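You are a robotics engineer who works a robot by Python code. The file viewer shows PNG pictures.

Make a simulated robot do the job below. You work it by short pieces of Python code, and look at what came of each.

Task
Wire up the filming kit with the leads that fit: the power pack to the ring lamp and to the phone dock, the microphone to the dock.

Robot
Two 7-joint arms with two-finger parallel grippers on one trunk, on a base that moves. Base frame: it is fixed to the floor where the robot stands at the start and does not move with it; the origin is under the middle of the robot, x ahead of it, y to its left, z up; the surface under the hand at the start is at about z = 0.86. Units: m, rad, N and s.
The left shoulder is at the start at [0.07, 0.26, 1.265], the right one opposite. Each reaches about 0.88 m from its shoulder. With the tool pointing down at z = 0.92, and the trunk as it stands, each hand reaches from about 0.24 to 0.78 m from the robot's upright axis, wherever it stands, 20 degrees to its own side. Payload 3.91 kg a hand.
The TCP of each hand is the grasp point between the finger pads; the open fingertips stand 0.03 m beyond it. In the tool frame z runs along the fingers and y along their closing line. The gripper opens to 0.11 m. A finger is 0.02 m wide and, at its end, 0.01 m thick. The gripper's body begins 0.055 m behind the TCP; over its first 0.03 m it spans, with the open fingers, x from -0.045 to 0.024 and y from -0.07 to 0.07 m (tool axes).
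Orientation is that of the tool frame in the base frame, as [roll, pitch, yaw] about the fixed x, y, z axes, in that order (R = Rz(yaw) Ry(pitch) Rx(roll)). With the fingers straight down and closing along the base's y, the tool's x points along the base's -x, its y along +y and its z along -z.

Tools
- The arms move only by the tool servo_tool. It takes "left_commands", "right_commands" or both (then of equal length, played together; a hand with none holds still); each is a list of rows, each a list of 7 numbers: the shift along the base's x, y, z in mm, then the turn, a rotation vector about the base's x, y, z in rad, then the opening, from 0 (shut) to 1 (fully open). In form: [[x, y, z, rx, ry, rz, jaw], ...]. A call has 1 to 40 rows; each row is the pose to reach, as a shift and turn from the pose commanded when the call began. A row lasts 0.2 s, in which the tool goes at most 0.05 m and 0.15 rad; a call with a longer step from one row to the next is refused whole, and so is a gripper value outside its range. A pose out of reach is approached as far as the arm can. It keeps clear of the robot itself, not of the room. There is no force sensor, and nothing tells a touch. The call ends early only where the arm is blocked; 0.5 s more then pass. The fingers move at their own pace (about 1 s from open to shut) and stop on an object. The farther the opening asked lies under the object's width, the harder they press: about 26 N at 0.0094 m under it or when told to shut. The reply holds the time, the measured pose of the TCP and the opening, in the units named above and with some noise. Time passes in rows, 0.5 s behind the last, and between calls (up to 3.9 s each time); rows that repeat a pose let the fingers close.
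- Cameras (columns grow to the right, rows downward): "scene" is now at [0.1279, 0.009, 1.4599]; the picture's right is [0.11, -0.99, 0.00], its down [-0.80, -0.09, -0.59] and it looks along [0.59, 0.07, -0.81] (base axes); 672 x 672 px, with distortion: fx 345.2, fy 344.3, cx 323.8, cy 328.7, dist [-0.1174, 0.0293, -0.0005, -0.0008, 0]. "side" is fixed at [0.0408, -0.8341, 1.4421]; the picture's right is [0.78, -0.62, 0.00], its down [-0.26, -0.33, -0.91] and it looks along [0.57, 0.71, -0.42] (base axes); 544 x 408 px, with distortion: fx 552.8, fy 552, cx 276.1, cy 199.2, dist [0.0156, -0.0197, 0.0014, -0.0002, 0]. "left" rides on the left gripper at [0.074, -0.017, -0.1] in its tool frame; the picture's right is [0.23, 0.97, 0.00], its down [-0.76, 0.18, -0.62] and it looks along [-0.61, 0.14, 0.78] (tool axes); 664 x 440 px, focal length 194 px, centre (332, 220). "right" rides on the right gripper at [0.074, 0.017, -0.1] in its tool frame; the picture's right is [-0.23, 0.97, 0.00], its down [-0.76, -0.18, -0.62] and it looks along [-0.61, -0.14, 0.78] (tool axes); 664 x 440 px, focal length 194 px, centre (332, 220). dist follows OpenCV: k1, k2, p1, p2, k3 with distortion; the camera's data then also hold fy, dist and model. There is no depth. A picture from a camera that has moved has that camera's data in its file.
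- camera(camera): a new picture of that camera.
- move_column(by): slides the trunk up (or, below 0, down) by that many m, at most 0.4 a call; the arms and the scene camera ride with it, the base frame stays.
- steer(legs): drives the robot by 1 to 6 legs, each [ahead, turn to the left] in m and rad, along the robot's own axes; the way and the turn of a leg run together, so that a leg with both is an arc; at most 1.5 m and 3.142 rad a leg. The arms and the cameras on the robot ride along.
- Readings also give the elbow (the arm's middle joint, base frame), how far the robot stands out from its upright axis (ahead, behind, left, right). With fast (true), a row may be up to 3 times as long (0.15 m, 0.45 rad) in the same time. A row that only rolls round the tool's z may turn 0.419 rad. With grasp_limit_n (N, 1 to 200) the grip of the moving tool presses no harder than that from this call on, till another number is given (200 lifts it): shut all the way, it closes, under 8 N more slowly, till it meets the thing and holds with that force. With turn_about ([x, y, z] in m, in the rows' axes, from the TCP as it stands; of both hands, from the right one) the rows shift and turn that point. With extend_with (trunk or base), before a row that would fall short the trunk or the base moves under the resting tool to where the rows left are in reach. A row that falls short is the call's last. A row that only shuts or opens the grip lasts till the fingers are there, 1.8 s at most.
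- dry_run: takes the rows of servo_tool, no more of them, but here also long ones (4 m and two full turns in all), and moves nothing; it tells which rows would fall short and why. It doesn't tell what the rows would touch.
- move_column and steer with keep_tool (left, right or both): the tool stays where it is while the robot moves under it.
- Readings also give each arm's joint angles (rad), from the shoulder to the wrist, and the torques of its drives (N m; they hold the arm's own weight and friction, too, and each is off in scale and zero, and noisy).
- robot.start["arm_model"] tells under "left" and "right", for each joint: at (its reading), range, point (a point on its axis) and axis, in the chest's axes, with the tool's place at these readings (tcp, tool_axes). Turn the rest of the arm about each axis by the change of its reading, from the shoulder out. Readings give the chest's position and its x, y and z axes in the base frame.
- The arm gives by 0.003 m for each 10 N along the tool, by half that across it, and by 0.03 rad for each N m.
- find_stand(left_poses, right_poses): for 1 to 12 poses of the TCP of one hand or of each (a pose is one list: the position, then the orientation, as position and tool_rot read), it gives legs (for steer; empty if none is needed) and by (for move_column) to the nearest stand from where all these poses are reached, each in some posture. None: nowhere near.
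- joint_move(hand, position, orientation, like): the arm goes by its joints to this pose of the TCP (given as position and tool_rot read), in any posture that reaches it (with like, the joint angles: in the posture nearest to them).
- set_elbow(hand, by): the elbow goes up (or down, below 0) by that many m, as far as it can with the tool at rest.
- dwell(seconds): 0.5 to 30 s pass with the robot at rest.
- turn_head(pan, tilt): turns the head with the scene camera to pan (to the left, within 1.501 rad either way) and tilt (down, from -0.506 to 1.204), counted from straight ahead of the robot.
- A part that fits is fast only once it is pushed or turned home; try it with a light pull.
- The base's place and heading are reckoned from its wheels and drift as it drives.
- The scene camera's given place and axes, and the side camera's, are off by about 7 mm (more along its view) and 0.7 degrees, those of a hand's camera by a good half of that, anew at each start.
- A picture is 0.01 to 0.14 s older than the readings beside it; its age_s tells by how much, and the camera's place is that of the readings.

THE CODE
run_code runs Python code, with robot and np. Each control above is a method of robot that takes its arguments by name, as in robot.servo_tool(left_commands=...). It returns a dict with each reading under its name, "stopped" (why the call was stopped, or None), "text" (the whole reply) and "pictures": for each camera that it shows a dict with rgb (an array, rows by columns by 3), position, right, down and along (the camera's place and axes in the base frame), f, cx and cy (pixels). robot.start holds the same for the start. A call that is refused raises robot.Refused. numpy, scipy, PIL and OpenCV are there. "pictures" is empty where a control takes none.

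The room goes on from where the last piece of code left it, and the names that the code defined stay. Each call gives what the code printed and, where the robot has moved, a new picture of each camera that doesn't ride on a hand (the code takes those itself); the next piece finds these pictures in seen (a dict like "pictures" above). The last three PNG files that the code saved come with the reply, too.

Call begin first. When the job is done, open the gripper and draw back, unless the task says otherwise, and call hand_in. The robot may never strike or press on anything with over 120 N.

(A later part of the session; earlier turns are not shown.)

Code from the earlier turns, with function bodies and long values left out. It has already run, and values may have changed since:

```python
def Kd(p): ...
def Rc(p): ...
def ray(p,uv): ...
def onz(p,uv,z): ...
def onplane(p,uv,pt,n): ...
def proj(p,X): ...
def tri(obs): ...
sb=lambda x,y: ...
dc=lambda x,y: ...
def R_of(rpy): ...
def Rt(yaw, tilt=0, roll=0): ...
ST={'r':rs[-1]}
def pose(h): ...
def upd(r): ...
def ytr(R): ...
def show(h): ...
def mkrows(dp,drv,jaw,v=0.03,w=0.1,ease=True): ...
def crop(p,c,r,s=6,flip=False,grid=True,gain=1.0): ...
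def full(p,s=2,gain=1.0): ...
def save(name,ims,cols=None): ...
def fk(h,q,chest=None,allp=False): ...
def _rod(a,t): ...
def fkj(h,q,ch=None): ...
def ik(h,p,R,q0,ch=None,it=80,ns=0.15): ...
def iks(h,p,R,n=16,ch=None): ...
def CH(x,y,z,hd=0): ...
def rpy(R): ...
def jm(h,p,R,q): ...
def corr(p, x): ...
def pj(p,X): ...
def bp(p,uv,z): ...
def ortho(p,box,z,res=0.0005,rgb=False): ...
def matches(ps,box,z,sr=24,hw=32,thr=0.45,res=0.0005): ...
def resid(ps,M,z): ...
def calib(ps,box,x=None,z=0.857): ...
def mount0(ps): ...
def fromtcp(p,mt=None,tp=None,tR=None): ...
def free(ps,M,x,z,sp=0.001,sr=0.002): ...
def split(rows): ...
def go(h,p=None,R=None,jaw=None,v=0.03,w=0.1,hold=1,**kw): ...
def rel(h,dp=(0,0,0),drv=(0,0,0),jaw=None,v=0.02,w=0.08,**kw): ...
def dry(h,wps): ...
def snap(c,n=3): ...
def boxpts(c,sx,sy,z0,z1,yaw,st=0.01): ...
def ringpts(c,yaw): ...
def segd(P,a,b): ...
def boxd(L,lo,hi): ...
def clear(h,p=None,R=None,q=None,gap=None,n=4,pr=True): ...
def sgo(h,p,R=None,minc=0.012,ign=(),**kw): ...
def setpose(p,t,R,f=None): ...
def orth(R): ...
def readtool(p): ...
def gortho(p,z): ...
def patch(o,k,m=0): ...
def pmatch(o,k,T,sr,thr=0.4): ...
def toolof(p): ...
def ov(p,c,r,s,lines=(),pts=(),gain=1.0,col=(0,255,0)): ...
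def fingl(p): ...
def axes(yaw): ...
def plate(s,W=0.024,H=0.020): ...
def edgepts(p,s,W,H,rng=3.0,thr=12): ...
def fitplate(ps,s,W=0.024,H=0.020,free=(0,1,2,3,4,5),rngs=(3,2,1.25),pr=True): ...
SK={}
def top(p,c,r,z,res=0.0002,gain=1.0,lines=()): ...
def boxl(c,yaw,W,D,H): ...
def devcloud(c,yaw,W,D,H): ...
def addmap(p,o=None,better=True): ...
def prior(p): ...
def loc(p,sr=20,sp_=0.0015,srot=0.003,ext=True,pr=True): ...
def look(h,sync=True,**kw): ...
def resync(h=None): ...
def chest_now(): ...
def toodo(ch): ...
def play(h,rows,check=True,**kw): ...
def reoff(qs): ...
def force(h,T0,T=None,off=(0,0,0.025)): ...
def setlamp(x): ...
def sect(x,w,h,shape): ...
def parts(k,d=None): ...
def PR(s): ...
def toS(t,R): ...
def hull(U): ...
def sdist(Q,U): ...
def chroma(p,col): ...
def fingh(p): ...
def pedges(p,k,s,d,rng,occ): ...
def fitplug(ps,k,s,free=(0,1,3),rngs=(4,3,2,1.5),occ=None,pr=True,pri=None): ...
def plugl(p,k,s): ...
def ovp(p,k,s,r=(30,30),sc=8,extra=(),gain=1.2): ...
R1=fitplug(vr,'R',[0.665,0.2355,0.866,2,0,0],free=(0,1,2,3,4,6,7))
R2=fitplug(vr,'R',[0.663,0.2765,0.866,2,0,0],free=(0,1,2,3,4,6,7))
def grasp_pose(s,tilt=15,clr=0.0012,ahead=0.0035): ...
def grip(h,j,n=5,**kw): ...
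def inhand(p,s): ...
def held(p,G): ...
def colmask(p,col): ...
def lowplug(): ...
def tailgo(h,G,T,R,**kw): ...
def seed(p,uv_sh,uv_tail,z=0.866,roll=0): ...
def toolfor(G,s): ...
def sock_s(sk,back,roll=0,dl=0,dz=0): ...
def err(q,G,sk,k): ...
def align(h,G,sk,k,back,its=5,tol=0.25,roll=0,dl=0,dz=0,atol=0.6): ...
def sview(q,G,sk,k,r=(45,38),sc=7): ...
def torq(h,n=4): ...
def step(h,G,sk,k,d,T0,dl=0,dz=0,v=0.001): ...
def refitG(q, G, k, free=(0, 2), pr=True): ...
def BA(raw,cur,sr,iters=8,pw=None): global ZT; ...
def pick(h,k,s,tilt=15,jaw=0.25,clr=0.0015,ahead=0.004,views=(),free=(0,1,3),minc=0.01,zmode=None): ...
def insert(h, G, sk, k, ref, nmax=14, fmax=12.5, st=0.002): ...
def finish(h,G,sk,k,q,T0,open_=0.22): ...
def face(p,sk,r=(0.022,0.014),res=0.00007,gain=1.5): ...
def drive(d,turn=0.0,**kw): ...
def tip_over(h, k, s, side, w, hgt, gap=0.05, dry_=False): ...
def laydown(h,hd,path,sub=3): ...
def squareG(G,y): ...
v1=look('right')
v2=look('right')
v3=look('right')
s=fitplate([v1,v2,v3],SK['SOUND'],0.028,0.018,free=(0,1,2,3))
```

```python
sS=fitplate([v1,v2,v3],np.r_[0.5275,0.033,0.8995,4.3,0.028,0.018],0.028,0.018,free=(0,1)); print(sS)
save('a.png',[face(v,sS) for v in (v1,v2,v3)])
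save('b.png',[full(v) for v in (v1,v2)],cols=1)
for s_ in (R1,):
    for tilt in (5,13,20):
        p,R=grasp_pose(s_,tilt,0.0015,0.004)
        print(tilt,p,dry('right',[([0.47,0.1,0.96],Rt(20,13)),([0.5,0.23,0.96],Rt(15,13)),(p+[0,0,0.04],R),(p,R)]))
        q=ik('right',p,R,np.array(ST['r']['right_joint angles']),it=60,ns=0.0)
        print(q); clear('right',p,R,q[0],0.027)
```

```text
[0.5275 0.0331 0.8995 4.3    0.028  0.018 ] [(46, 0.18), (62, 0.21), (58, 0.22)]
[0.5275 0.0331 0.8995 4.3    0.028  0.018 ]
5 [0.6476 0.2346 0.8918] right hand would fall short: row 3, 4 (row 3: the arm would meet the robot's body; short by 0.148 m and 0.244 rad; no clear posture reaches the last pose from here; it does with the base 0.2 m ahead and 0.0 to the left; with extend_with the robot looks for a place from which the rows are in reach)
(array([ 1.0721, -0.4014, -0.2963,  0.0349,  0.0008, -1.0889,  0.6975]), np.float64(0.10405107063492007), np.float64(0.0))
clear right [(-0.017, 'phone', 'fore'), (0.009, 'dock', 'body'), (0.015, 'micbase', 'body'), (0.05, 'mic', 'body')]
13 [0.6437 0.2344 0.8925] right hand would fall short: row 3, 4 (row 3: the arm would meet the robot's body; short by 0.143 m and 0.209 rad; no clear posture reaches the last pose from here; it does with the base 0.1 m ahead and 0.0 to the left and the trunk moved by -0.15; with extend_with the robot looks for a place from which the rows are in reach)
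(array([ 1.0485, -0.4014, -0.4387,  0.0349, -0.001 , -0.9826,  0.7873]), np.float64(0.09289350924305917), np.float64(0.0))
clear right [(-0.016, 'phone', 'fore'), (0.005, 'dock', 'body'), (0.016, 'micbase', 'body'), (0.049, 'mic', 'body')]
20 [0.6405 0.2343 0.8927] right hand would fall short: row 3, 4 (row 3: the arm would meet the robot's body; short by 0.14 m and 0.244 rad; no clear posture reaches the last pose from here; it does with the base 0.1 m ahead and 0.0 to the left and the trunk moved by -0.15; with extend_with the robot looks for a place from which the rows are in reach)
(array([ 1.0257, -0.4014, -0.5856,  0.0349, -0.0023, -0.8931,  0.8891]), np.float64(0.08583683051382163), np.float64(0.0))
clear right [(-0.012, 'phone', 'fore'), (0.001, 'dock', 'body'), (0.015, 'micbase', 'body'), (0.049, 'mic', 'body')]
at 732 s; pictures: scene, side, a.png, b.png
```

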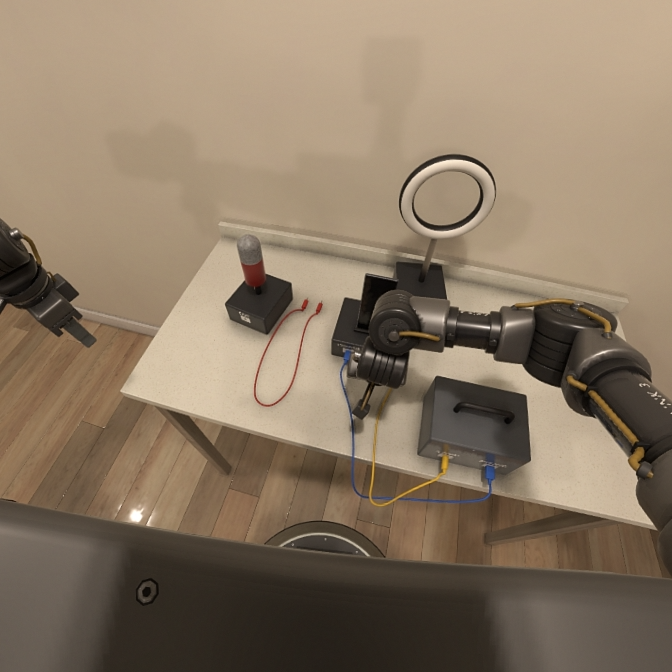

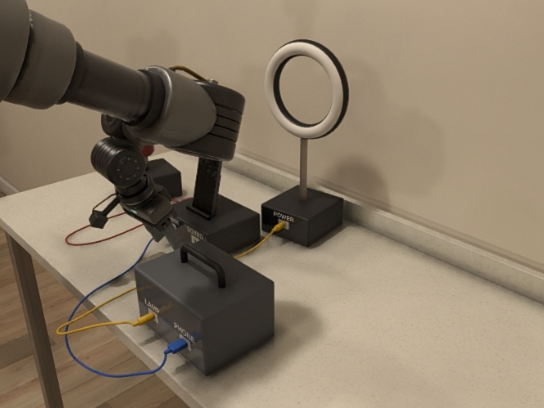

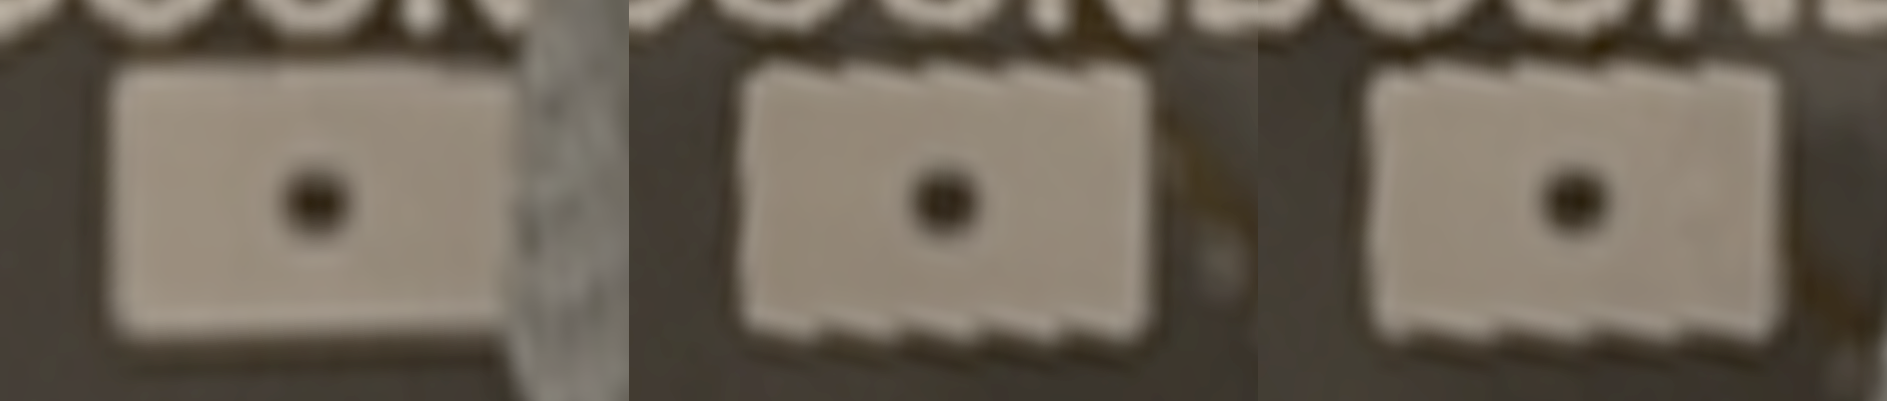

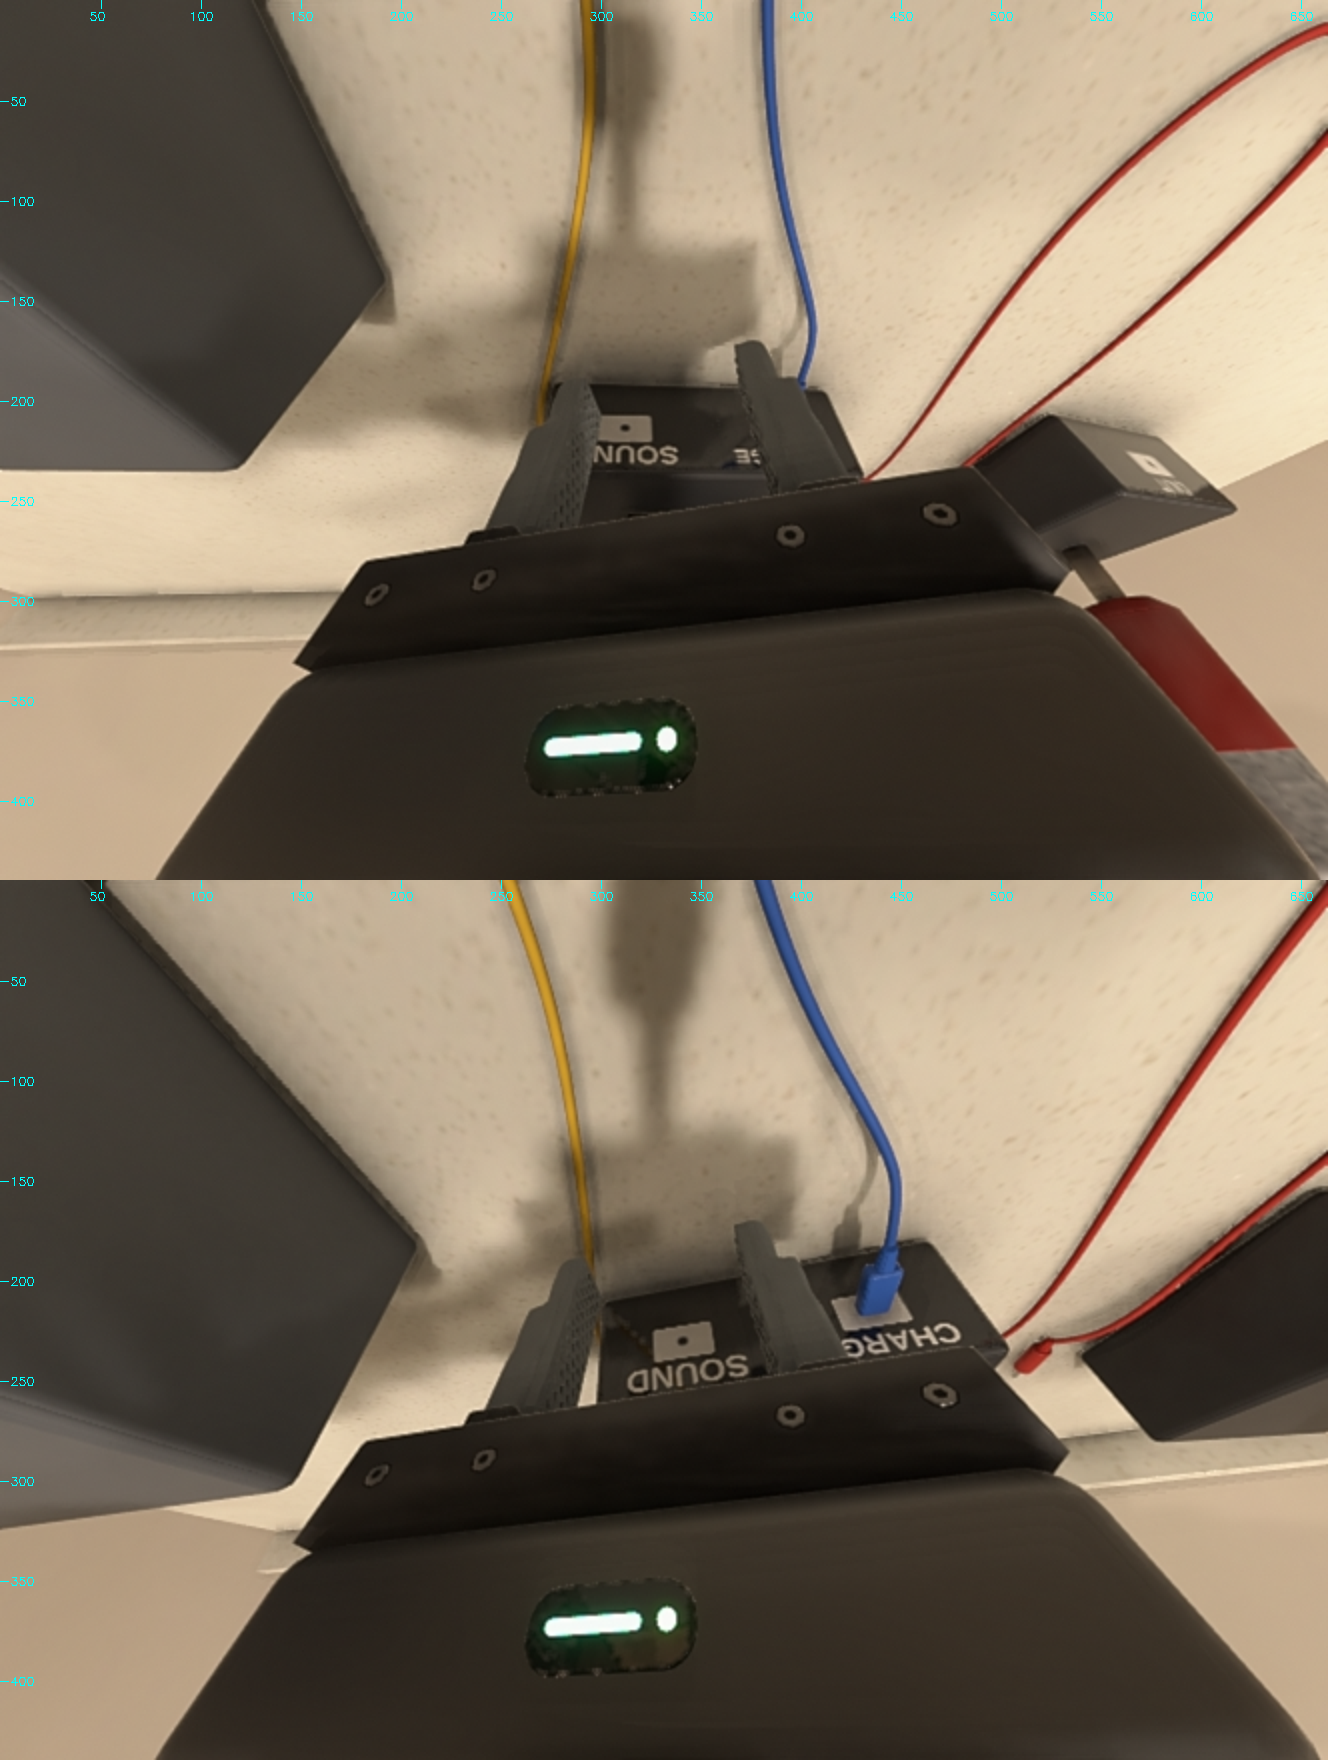

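```python
SK['SOUND']=np.r_[0.5275,0.0331,0.8995,4.1,0.028,0.018]
sgo('right',[0.45,0.03,0.96],Rt(30,13),jaw=0.25)
sgo('right',[0.42,0.0,1.08],Rt(45,8))
sgo('right',[0.33,-0.22,1.13],Rt(20,5))
show('right'); show('left')
print(robot.start['chest position'] if 'chest position' in robot.start else None, ST['r']['chest position'])
print({k:v for k,v in ST['r'].items() if 'out' in k or 'stands' in k})
```

```text
right at [0.45 0.03 0.96] [30. 13.  0.] path (0.038, 'dock', 'fing') now (0.044, 'pack', 'body')
right at [0.42 0.   1.08] [45.  8.  0.] path (0.058, 'dock', 'fing') now (0.097, 'pack', 'fing')
Traceback (most recent call last):
  File "code109", line 4, in <module>
    sgo('right',[0.33,-0.22,1.13],Rt(20,5))
    ~~~^^^^^^^^^^^^^^^^^^^^^^^^^^^^^^^^^^^^
  File "code19", line 12, in sgo
    r=go(h,p,R,**kw); o=[x for x in clear(h,pr=False) if x[1] not in ign]
  File "code16", line 25, in go
    return play(h,rows+[rows[-1]]*hold,**kw)
  File "code27", line 44, in play
    if 'every row is in reach' not in t: raise RuntimeError('dry: '+t)
                                         ^^^^^^^^^^^^^^^^^^^^^^^^^^^^^
RuntimeError: dry: right hand would fall short: row 6, 7, 8, 9, 10, 11, 12, 13, 14 (row 6: joint 3, 7 at its end (1 is at the shoulder); short by 0.006 m and 0.017 rad; the last pose is in reach with the trunk moved by -0.25 m; with extend_with the robot looks for a place from which the rows are in reach)
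at 737 s; pictures: scene, side
```

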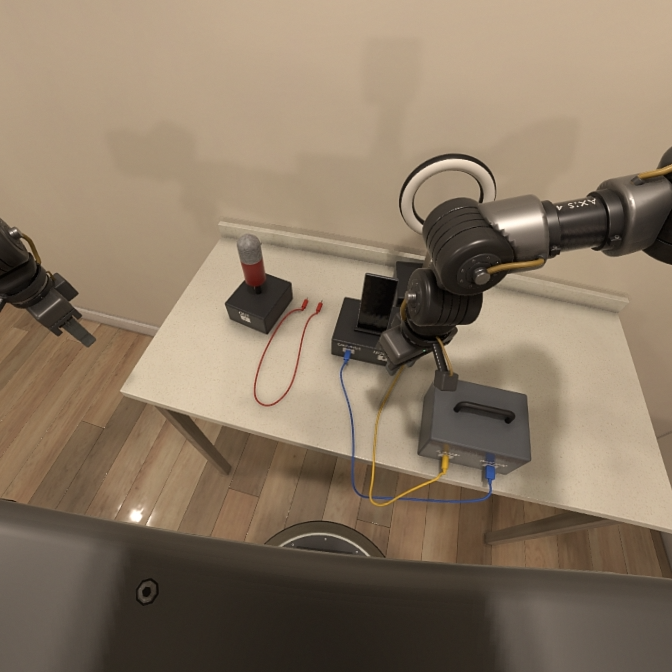

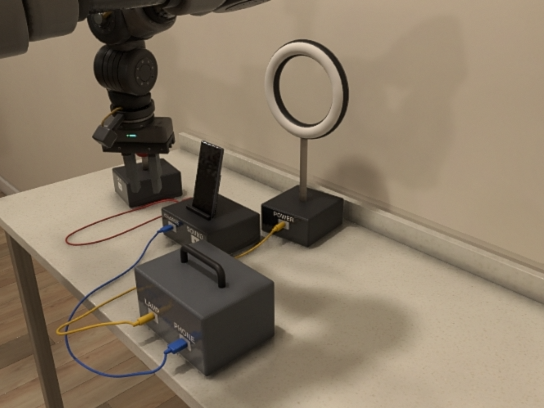

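```python
show('right'); show('left')
for p,R in [([0.45,-0.3,1.12],Rt(20,5)),([0.45,-0.35,1.12],Rt(30,5)),([0.4,-0.35,1.12],Rt(45,5)),([0.4,-0.45,1.12],Rt(20,5))]:
    print(p,ytr(R),dry('right',[(p,R)]))
print(ST['r']['text'] if 'text' in ST['r'] else ST['r'].keys())
```

```text
right [0.4214 0.0044 1.0777] ytr [45.38  7.62 -0.26] gap 0.0272 q [1.674, 0.286, -1.911, 2.058, -1.203, -0.182, 2.751] elb [0.4722, -0.2276, 1.4224]
left [0.2609 0.543  1.1301] ytr [-16.61   4.98  -0.21] gap 0.0273 q [1.894, 1.262, -1.977, 2.065, -1.353, 0.019, 1.838] elb [0.025, 0.644, 1.4249]
[0.45, -0.3, 1.12] [20.  5.  0.] every row is in reach
[0.45, -0.35, 1.12] [30.  5.  0.] every row is in reach
[0.4, -0.35, 1.12] [45.  5.  0.] every row is in reach
[0.4, -0.45, 1.12] [20.  5.  0.] every row is in reach
time_s: 736.8
left_position: [0.2609, 0.543, 1.1301]
left_tool_rot: [-3.138, 0.087, 2.852]
left_finger_gap: 0.0273
left_joint angles: [1.894, 1.262, -1.977, 2.065, -1.353, 0.019, 1.838]
left_joint torques: [12.16, -6.05, 6.47, -0.78, 0.35, -0.09, 0.05]
left_elbow: [0.025, 0.644, 1.4249]
right_position: [0.4214, 0.0044, 1.0777]
right_tool_rot: [-3.137, 0.133, -2.349]
right_finger_gap: 0.0272
right_joint angles: [1.674, 0.286, -1.911, 2.058, -1.203, -0.182, 2.751]
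right_joint torques: [18.78, -1.86, 7.98, 1.07, 0.08, -0.19, 0.16]
right_elbow: [0.4722, -0.2276, 1.4224]
right joints allow a turn about the tool's z of: [0.175, -5.76]
trunk travel left (down, up): [-0.906, 0.034]
robot x, y, heading: [-0.0355, 0.0008, 0.231]
stands out: [0.499, 0.284, 0.687, 0.409]
chest position: [-0.0368, -0.0, 1.3927]
chest axes: [[0.9731, 0.2305, -0.0002], [-0.2305, 0.9731, 0.0], [0.0002, 0.0001, 1.0]]
head pan, tilt: [0.112, 0.939]
at 737 s; pictures: scene, side
```

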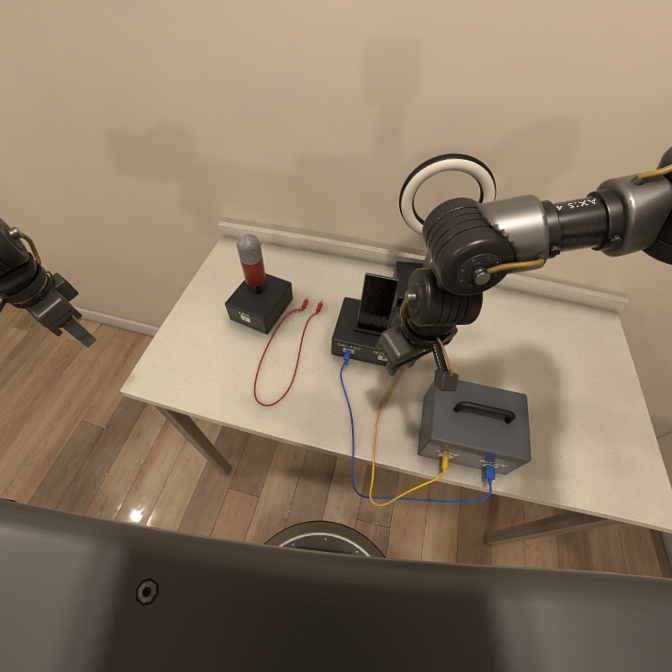

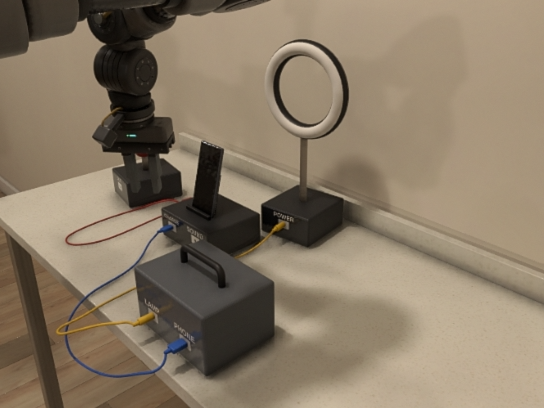

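```python
sgo('right',[0.4,-0.45,1.14],Rt(20,5))
drive(0.08)
show('left')
sgo('left',[0.45,0.30,1.05],Rt(0,10))
a=look('left')
for s_ in (R1,R2):
    for tilt in (5,9,13):
        p,R=grasp_pose(s_,tilt,0.0015,0.004)
        print(tilt,p,dry('left',[([0.5,0.255,0.98],Rt(2,10)),(p+[0,0,0.04],R),(p,R)]))
        q=ik('left',p,R,np.array(ST['r']['left_joint angles']),it=60,ns=0.0)
        clear('left',p,R,q[0],0.027)
```

```text
Traceback (most recent call last):
  File "code111", line 1, in <module>
    sgo('right',[0.4,-0.45,1.14],Rt(20,5))
    ~~~^^^^^^^^^^^^^^^^^^^^^^^^^^^^^^^^^^^
  File "code19", line 12, in sgo
    r=go(h,p,R,**kw); o=[x for x in clear(h,pr=False) if x[1] not in ign]
  File "code16", line 25, in go
    return play(h,rows+[rows[-1]]*hold,**kw)
  File "code27", line 44, in play
    if 'every row is in reach' not in t: raise RuntimeError('dry: '+t)
                                         ^^^^^^^^^^^^^^^^^^^^^^^^^^^^^
RuntimeError: dry: right hand would fall short: row 20, 21, 22 (row 20: joint 3, 5 at its end (1 is at the shoulder); short by 0.013 m and 0.017 rad; another posture of the arm reaches the last pose; with extend_with the robot looks for a place from which the rows are in reach)
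at 737 s; pictures: scene, side
```

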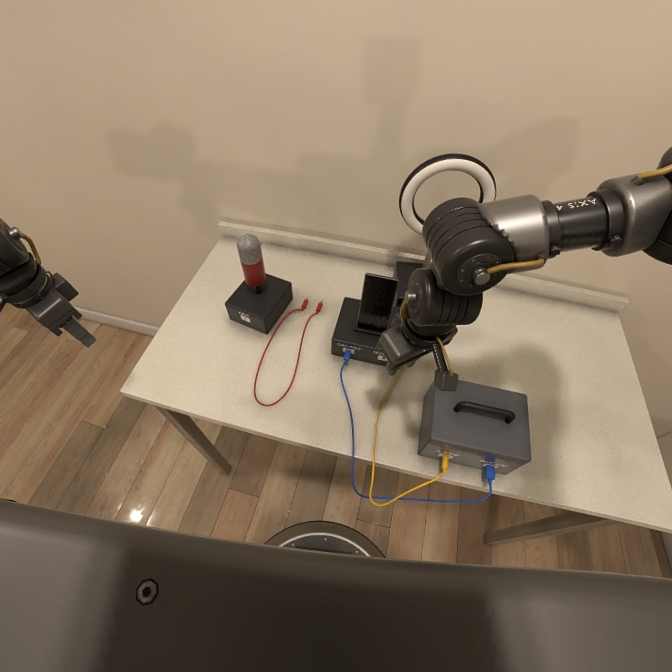

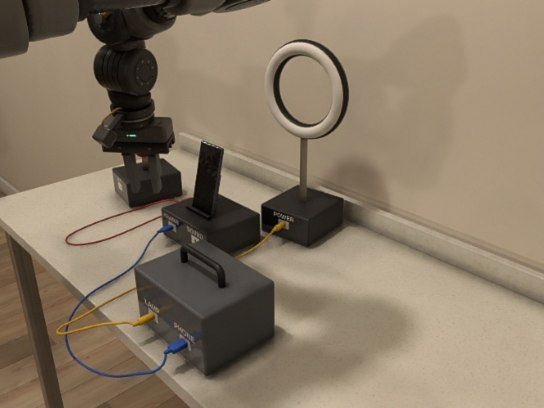

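```python
sgo('right',[0.46,-0.43,1.10],Rt(20,5))
drive(0.08)
show('left')
sgo('left',[0.45,0.30,1.05],Rt(0,10))
a=look('left')
for s_ in (R1,R2):
    for tilt in (5,9,13):
        p,R=grasp_pose(s_,tilt,0.0015,0.004)
        print(tilt,p,dry('left',[([0.5,0.255,0.98],Rt(2,10)),(p+[0,0,0.04],R),(p,R)]))
        q=ik('left',p,R,np.array(ST['r']['left_joint angles']),it=60,ns=0.0)
        clear('left',p,R,q[0],0.027)
```

```text
right at [ 0.46 -0.43  1.1 ] [20.  5.  0.] path (0.04, 'handle', 'fing') now (0.163, 'pack', 'fing')
[0.0442, 0.0203, 0.229] [0.0368, 0.018, 1.3944]
loc left 285 n 61 / 61 px 0.04 tool [0.3401 0.5606 1.1317] [-16.86   4.99  -0.21] -cmd mm [2.1 1.9 0.1] -read [2.3 1.8 0.4]
loc right 286 n 127 / 129 px 0.03 tool [ 0.5365 -0.4122  1.1   ] [20.26  4.91 -0.13] -cmd mm [ 2.3  1.2 -0.7] -read [ 2.1  1.  -1.2]
offs [0.0011 0.0001 0.    ] -0.2995259587711543
clear left [(0.239, 'mic', 'body'), (0.269, 'micbase', 'fing'), (0.439, 'dock', 'body'), (0.443, 'wall', 'body')]
clear right [(0.157, 'pack', 'fing'), (0.185, 'handle', 'fing'), (0.326, 'ring', 'body'), (0.33, 'wall', 'body')]
left [0.3358 0.5617 1.1316] ytr [-16.6    5.1   -0.09] gap 0.0273 q [1.869, 1.264, -1.955, 2.063, -1.358, 0.014, 1.836] elb [0.1023, 0.6613, 1.424]
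left at [0.45 0.3  1.05] [-0. 10.  0.] path (0.082, 'mic', 'body') now (0.082, 'mic', 'body')
loc left 287 n 141 / 141 px 0.04 tool [0.4518 0.2992 1.0491] [-0.23  9.86 -0.15] -cmd mm [ 1.8 -0.8 -0.9] -read [-2.  -0.1  1. ]
5 [0.6476 0.2346 0.8918] every row is in reach
clear left [(0.009, 'dock', 'body'), (0.015, 'micbase', 'body'), (0.044, 'phone', 'body'), (0.05, 'mic', 'body')]
9 [0.6456 0.2345 0.8922] every row is in reach
clear left [(0.008, 'dock', 'body'), (0.016, 'micbase', 'body'), (0.041, 'mic', 'fore'), (0.042, 'phone', 'body')]
13 [0.6437 0.2344 0.8925] every row is in reach
clear left [(0.005, 'dock', 'body'), (0.016, 'micbase', 'body'), (0.038, 'mic', 'fore'), (0.042, 'phone', 'body')]
5 [0.6457 0.2756 0.8918] every row is in reach
clear left [(0.006, 'micbase', 'fing'), (0.009, 'mic', 'body'), (0.036, 'dock', 'body'), (0.084, 'phone', 'body')]
9 [0.6437 0.2755 0.8922] every row is in reach
clear left [(0.005, 'mic', 'fore'), (0.006, 'micbase', 'fing'), (0.036, 'dock', 'body'), (0.083, 'phone', 'body')]
13 [0.6418 0.2754 0.8925] every row is in reach
clear left [(0.004, 'mic', 'fore'), (0.005, 'micbase', 'body'), (0.036, 'dock', 'body'), (0.083, 'phone', 'body')]
at 747 s; pictures: scene, side
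```

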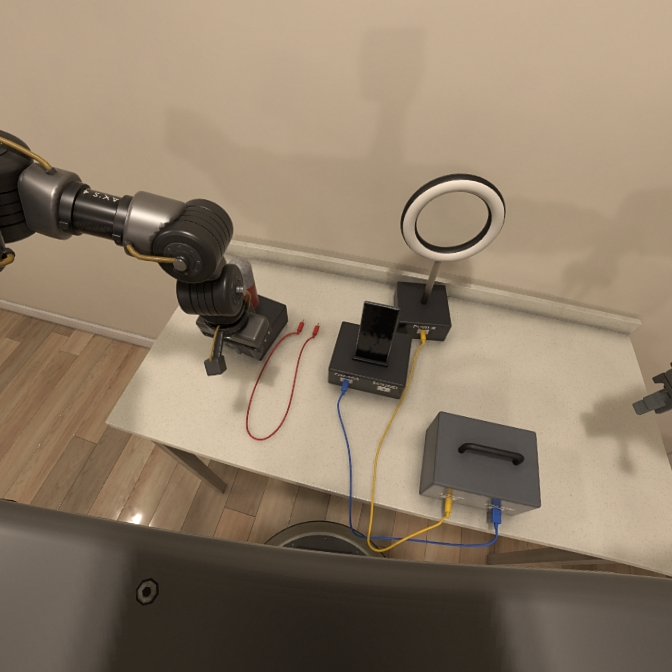

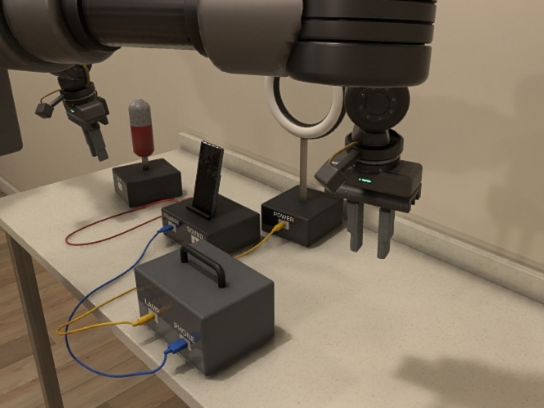

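```python
sgo('left',[0.52,0.245,0.99],Rt(2,8),jaw=0.22)
sgo('left',[0.635,0.24,0.95],Rt(2.5,6),jaw=0.22)
a=look('left')
r1=fitplug([a],'R',R1,free=(0,1,3)); r2=fitplug([a],'R',R2,free=(0,1,3))
save('a.png',[full(a)])
save('b.png',[ovp(a,'R',r1,(40,35),6),ovp(a,'R',r2,(40,35),6)])
```

```text
left at [0.52  0.245 0.99 ] [2. 8. 0.] path (0.047, 'mic', 'body') now (0.047, 'mic', 'body')
left at [0.635 0.24  0.95 ] [2.5 6.  0. ] path (0.036, 'mic', 'body') now (0.041, 'dock', 'fing')
loc left 288 n 34 / 34 px 0.09 tool [0.6352 0.2403 0.9496] [2.4  6.2  0.16] -cmd mm [ 0.2  0.3 -0.4] -read [-1.  -1.  -0.2]
R [ 0.6644  0.2356  0.8658  2.3424 -0.8615  0.    ] [26.  11.3 11.3 10. ] [(69, 0.08)]
R [ 0.6625  0.2766  0.8661  2.749  -0.3421  0.    ] [26.  11.3 11.3 10. ] [(55, 0.08)]
at 750 s; pictures: scene, side, a.png, b.png
```

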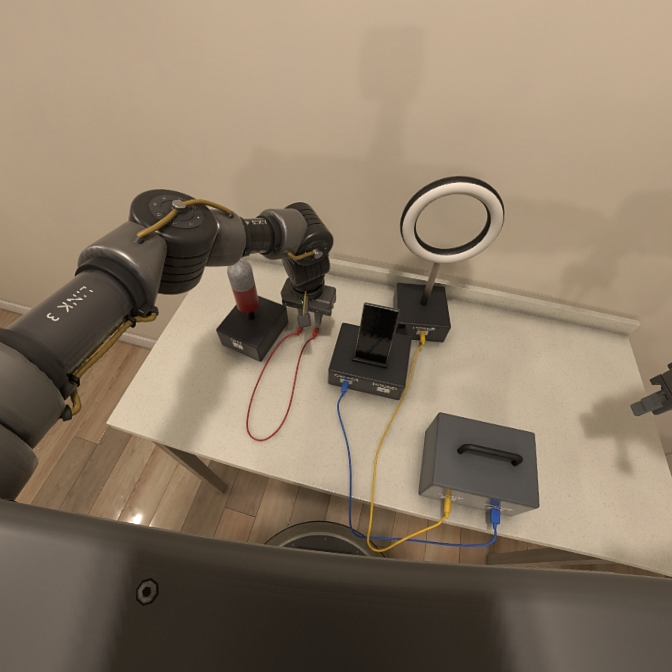

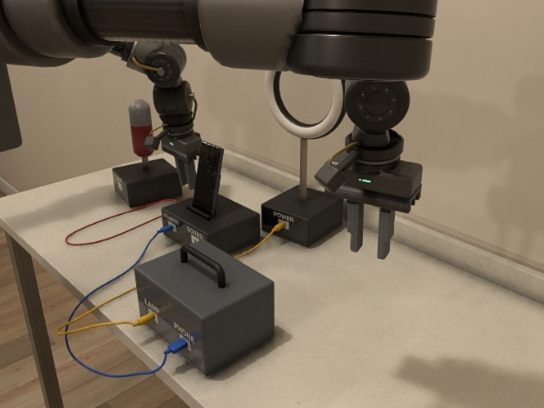

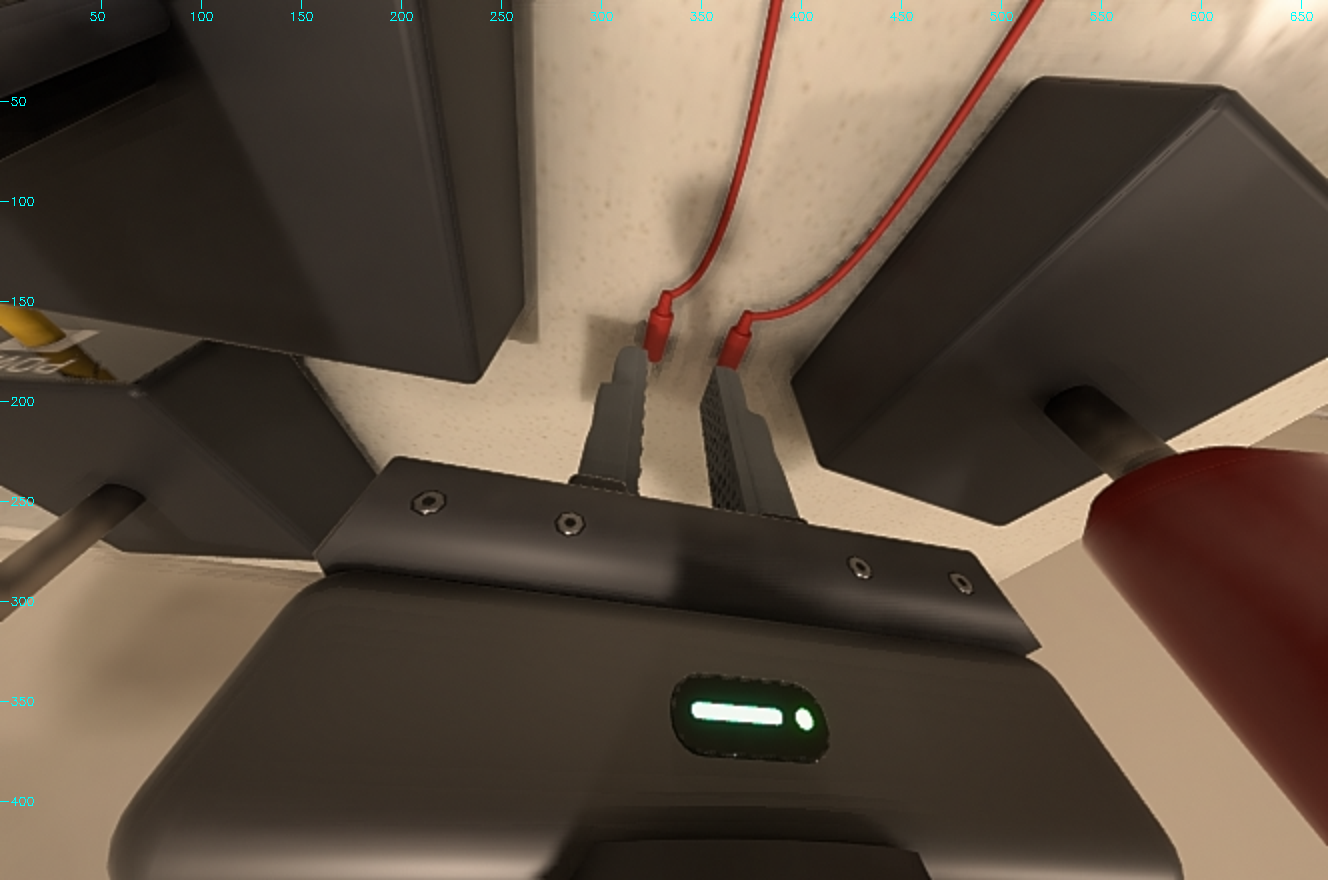

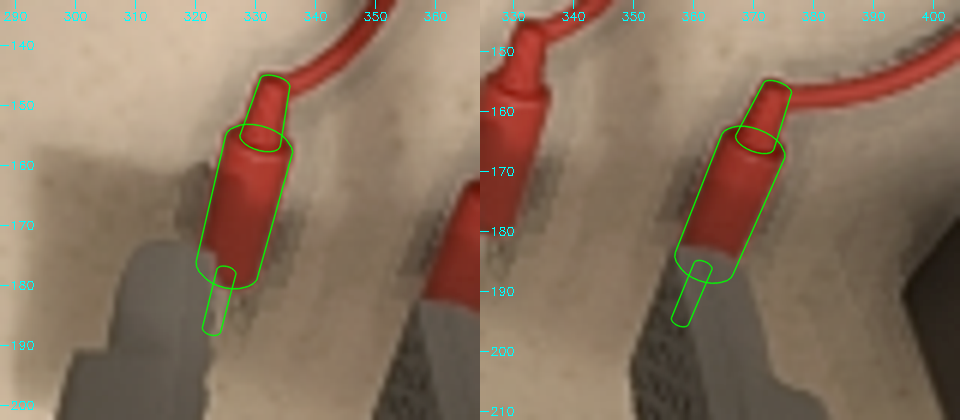

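```python
G,s2,ims=pick('left','R',r1,tilt=7,jaw=0.22,views=[a],minc=0.006)
show('left')
save('a.png',ims)
```

```text
left at [0.6468 0.2349 0.932 ] [2.34 7.   0.  ] path (0.035, 'dock', 'fing') now (0.035, 'dock', 'fing')
loc left 289 n 26 / 26 px 0.09 tool [0.6466 0.2346 0.9315] [ 2.37  6.8  -0.09] -cmd mm [-0.2 -0.3 -0.5] -read [-0.8 -1.5 -0.6]
R [ 0.6644  0.2356  0.8658  2.4824 -0.8615  0.    ] [26.  11.3 11.3 10. ] [(93, 0.1), (69, 0.08)]
left at [0.6468 0.2348 0.9   ] [2.48 7.   0.  ] path (0.017, 'dock', 'body') now (0.017, 'dock', 'body')
loc left 290 n 12 / 12 px 0.12 tool [0.6466 0.2353 0.9005] [ 2.43  7.28 -0.  ] -cmd mm [-0.2  0.5  0.4] -read [-1.6 -1.1 -0.4]
R [ 0.6644  0.2356  0.8658  2.6087 -0.8615  0.    ] [26.  11.3 11.3 10. ] [(93, 0.09), (100, 0.13)]
loc left 291 n 8 / 8 px 0.14 tool [0.6467 0.2344 0.8916] [ 2.89  7.23 -0.11] -cmd mm [-0.1 -0.4 -0.4] -read [-0.5 -1.3 -0.5]
left gap 0.0105
loc left 292 n 7 / 7 px 0.15 tool [0.647  0.2341 0.8913] [ 2.88  7.25 -0.1 ] -cmd mm [ 0.2 -0.7 -0.7] -read [-0.5 -1.3 -0.7]
R [ 0.6642  0.2349  0.8658  2.5386 -0.8615  0.    ] [26.  11.3 11.3 10. ] [(18, 0.15)]
G [-13.9  -0.1  27.5] plug-tool yaw -0.3
left [0.6449 0.2384 0.8924] ytr [ 3.29  7.1  -0.09] gap 0.0105 q [1.255, -0.159, -2.173, 0.51, -0.908, 0.209, 2.271] elb [0.4054, 0.2866, 1.266]
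at 756 s; pictures: scene, side, a.png
```

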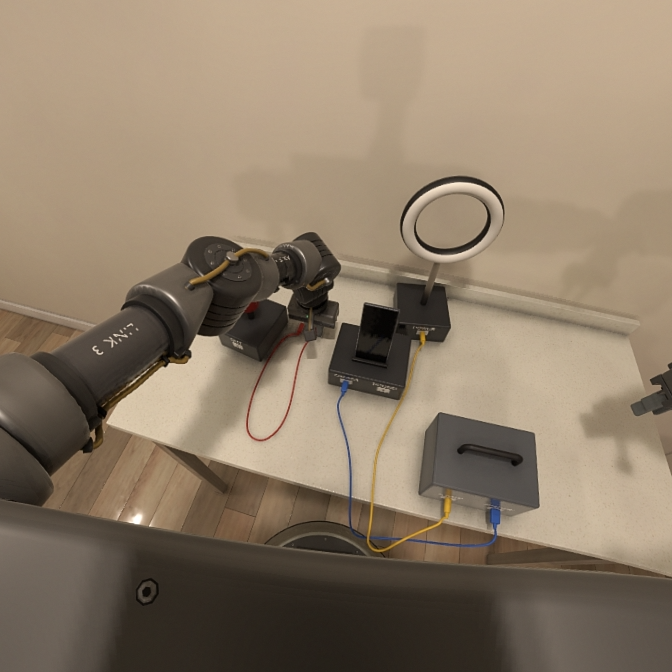

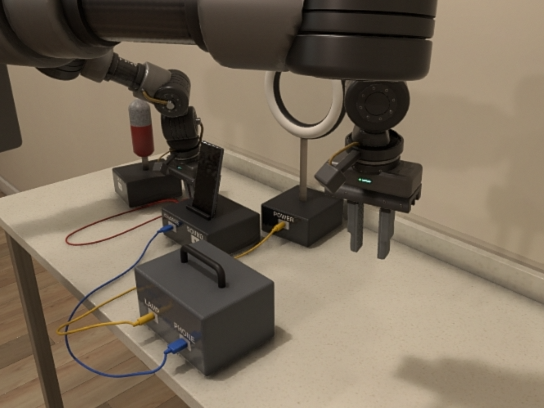

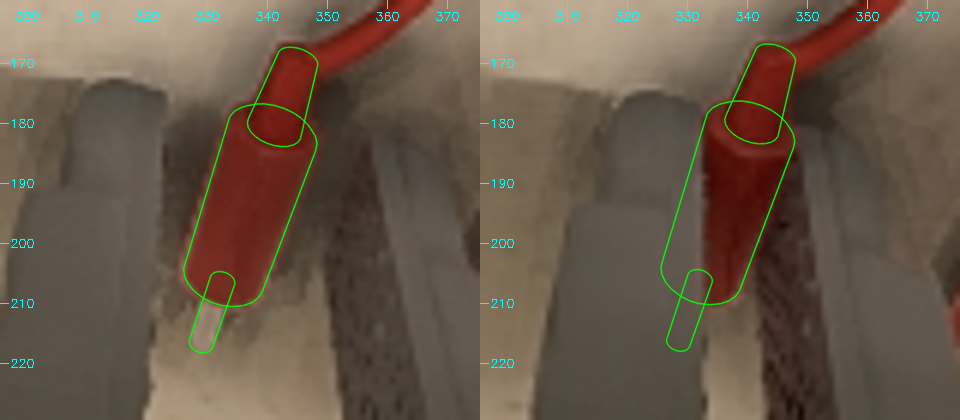

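```python
GL=squareG(G,-0.0002)
rel('left',[0,0,0.05],v=0.01)
sgo('left',[0.53,0.225,0.96],Rt(2.5,7),v=0.02)
sgo('left',[0.47,0.16,0.96],Rt(2.5,7),v=0.02)
a=look('left'); GL=refitG(a,GL,'R',(0,1))
save('a.png',[full(a)])
for yaw in (4,0,-4):
    tp,tR=toolfor(GL,np.r_[0.475,0.045,0.8665,yaw,0,0]); print(yaw,tp,dry('left',[(tp+[0,0,0.05],tR),(tp,tR)]))
tp,tR=toolfor(GL,sock_s(SK['SOUND'],0.03));tp2,_=toolfor(GL,sock_s(SK['SOUND'],-0.015))
print(dry('left',[(tp,tR),(tp2,tR)]))
```

```text
left at [0.53  0.225 0.96 ] [2.5 7.  0. ] path (0.039, 'phone', 'body') now (0.04, 'phone', 'body')
left at [0.47 0.16 0.96] [2.5 7.  0. ] path (0.016, 'dock', 'fing') now (0.032, 'dock', 'fing')
loc left 293 n 95 / 96 px 0.06 tool [0.4697 0.1596 0.9599] [ 3.01  6.75 -0.1 ] -cmd mm [-0.3 -0.4 -0.1] -read [-1.2 -0.5 -0.2]
  in-hand shift [0.07 0.24 0.  ] [0. 0. 0.] 18 0.16
4 [0.4574 0.0437 0.8918] every row is in reach
0 [0.4573 0.045  0.8918] every row is in reach
-4 [0.4574 0.0462 0.8918] every row is in reach
every row is in reach
at 763 s; pictures: scene, side, a.png
```

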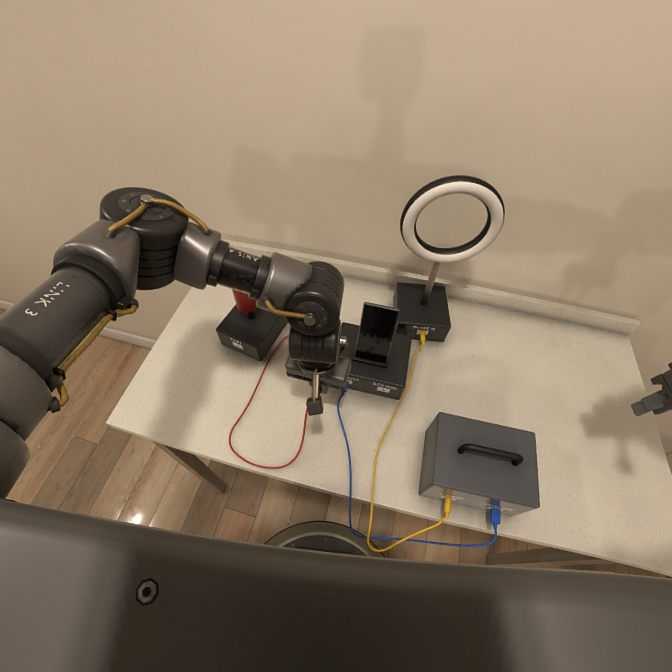

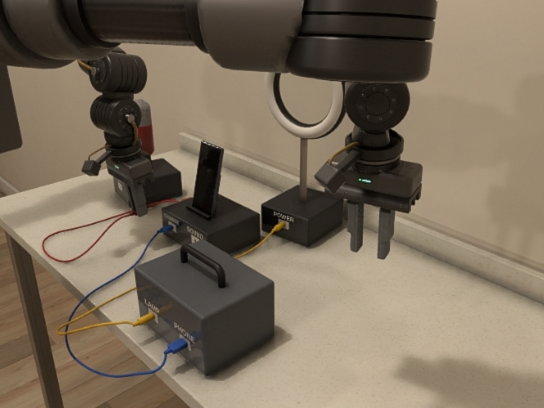

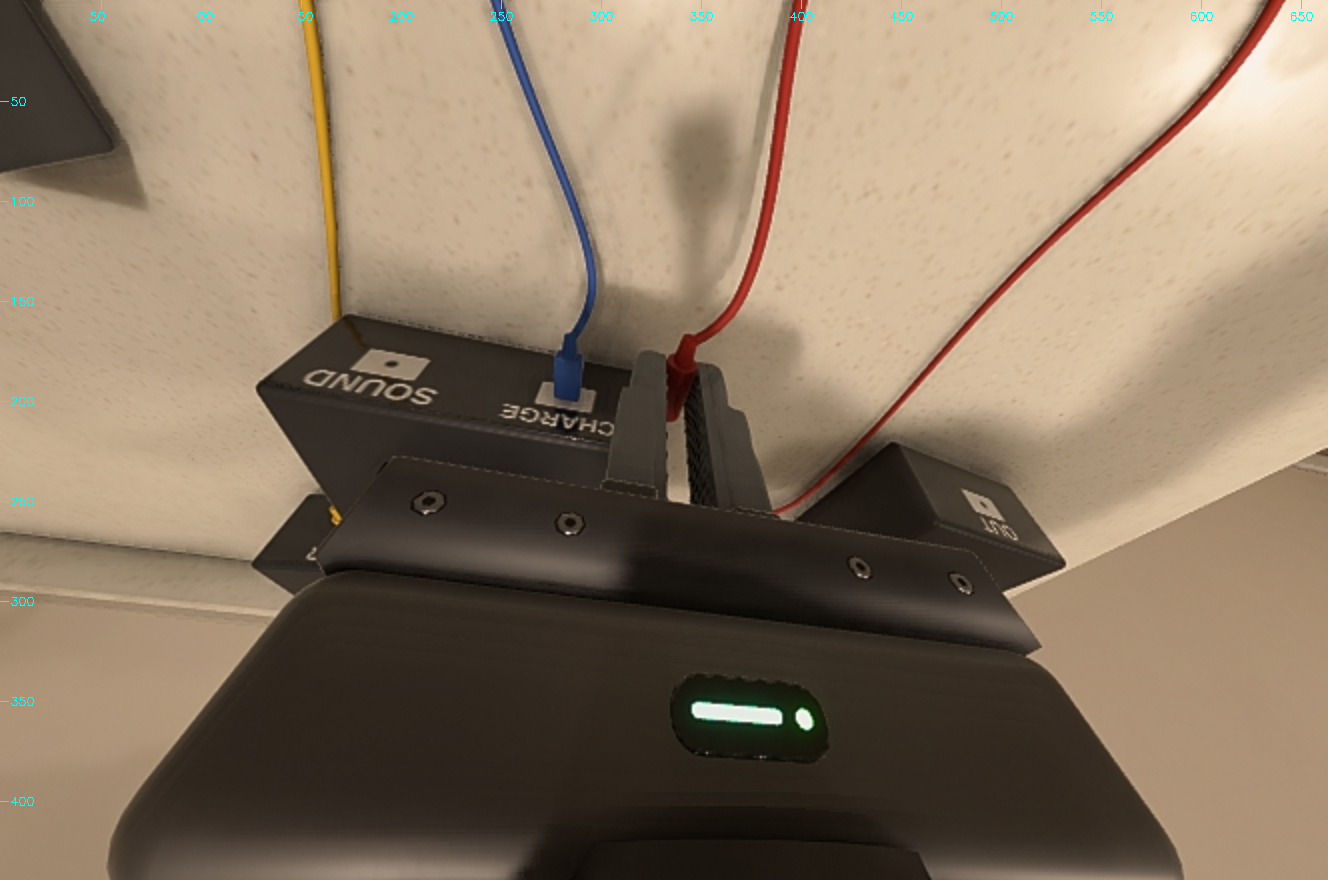

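```python
sk=SK['SOUND']
tp,tR=toolfor(GL,sock_s(sk,0.034))
sgo('left',[0.468,tp[1],0.96],tR,v=0.02)
sgo('left',tp,tR,v=0.01)
show('left')
a=look('left'); GL=refitG(a,GL,'R',(0,1)); print(GL[0], ytr(tR))
print(fitplate([a],sk,0.028,0.018,free=(0,1)))
tp2,_=toolfor(GL,sock_s(sk,-0.015))
print(dry('left',[(tp2,tR)]))
tp3,_=toolfor(GL,sock_s(sk,0.0)); q=ik('left',tp3,tR,np.array(ST['r']['left_joint angles']),it=60,ns=0.0); print(q); clear('left',tp3,tR,q[0],0.024)
print(robot.start['arm_model']['left']['range'])
save('a.png',[full(a)]); save('b.png',[sview(a,GL,sk,'R')])
```

```text
left at [0.468  0.0294 0.96  ] [4.1  8.11 0.  ] path (0.034, 'dock', 'fing') now (0.044, 'dock', 'fing')
left at [0.476  0.0294 0.9248] [4.1  8.11 0.  ] path (0.036, 'dock', 'fing') now (0.036, 'dock', 'fing')
left [0.4767 0.0318 0.9243] ytr [4.28 8.31 0.43] gap 0.0105 q [1.176, -0.23, -1.805, 1.281, -1.299, -0.471, 2.918] elb [0.3949, 0.2525, 1.251]
loc left 294 n 86 / 86 px 0.05 tool [0.4765 0.0298 0.9239] [3.98 8.39 0.45] -cmd mm [ 0.5  0.4 -0.9] -read [-1.3 -0.2 -0.4]
  in-hand shift [0.   0.01 0.  ] [0. 0. 0.] 18 0.21
[-0.0139  0.0001  0.0275] [4.1  8.11 0.  ]
[0.5279 0.0331 0.8995 4.1    0.028  0.018 ] [(12, 0.01)]
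[0.5279 0.0331 0.8995 4.1    0.028  0.018 ]
every row is in reach
(array([ 1.1967, -0.2479, -1.8003,  1.147 , -1.2485, -0.4089,  2.7974]), np.float64(2.4507395677425185e-16), np.float64(0.15349182561373834))
clear left [(0.002, 'dock', 'fing'), (0.035, 'phone', 'body'), (0.037, 'pack', 'body'), (0.094, 'handle', 'body')]
[[-1.15192, 2.96706], [-0.40143, 2.56563], [-2.56563, 2.56563], [0.03491, 2.51327], [-1.46608, 1.46608], [-2.00713, 2.00713], [-3.00197, 3.00197]]
at 767 s; pictures: scene, side, a.png, b.png
```

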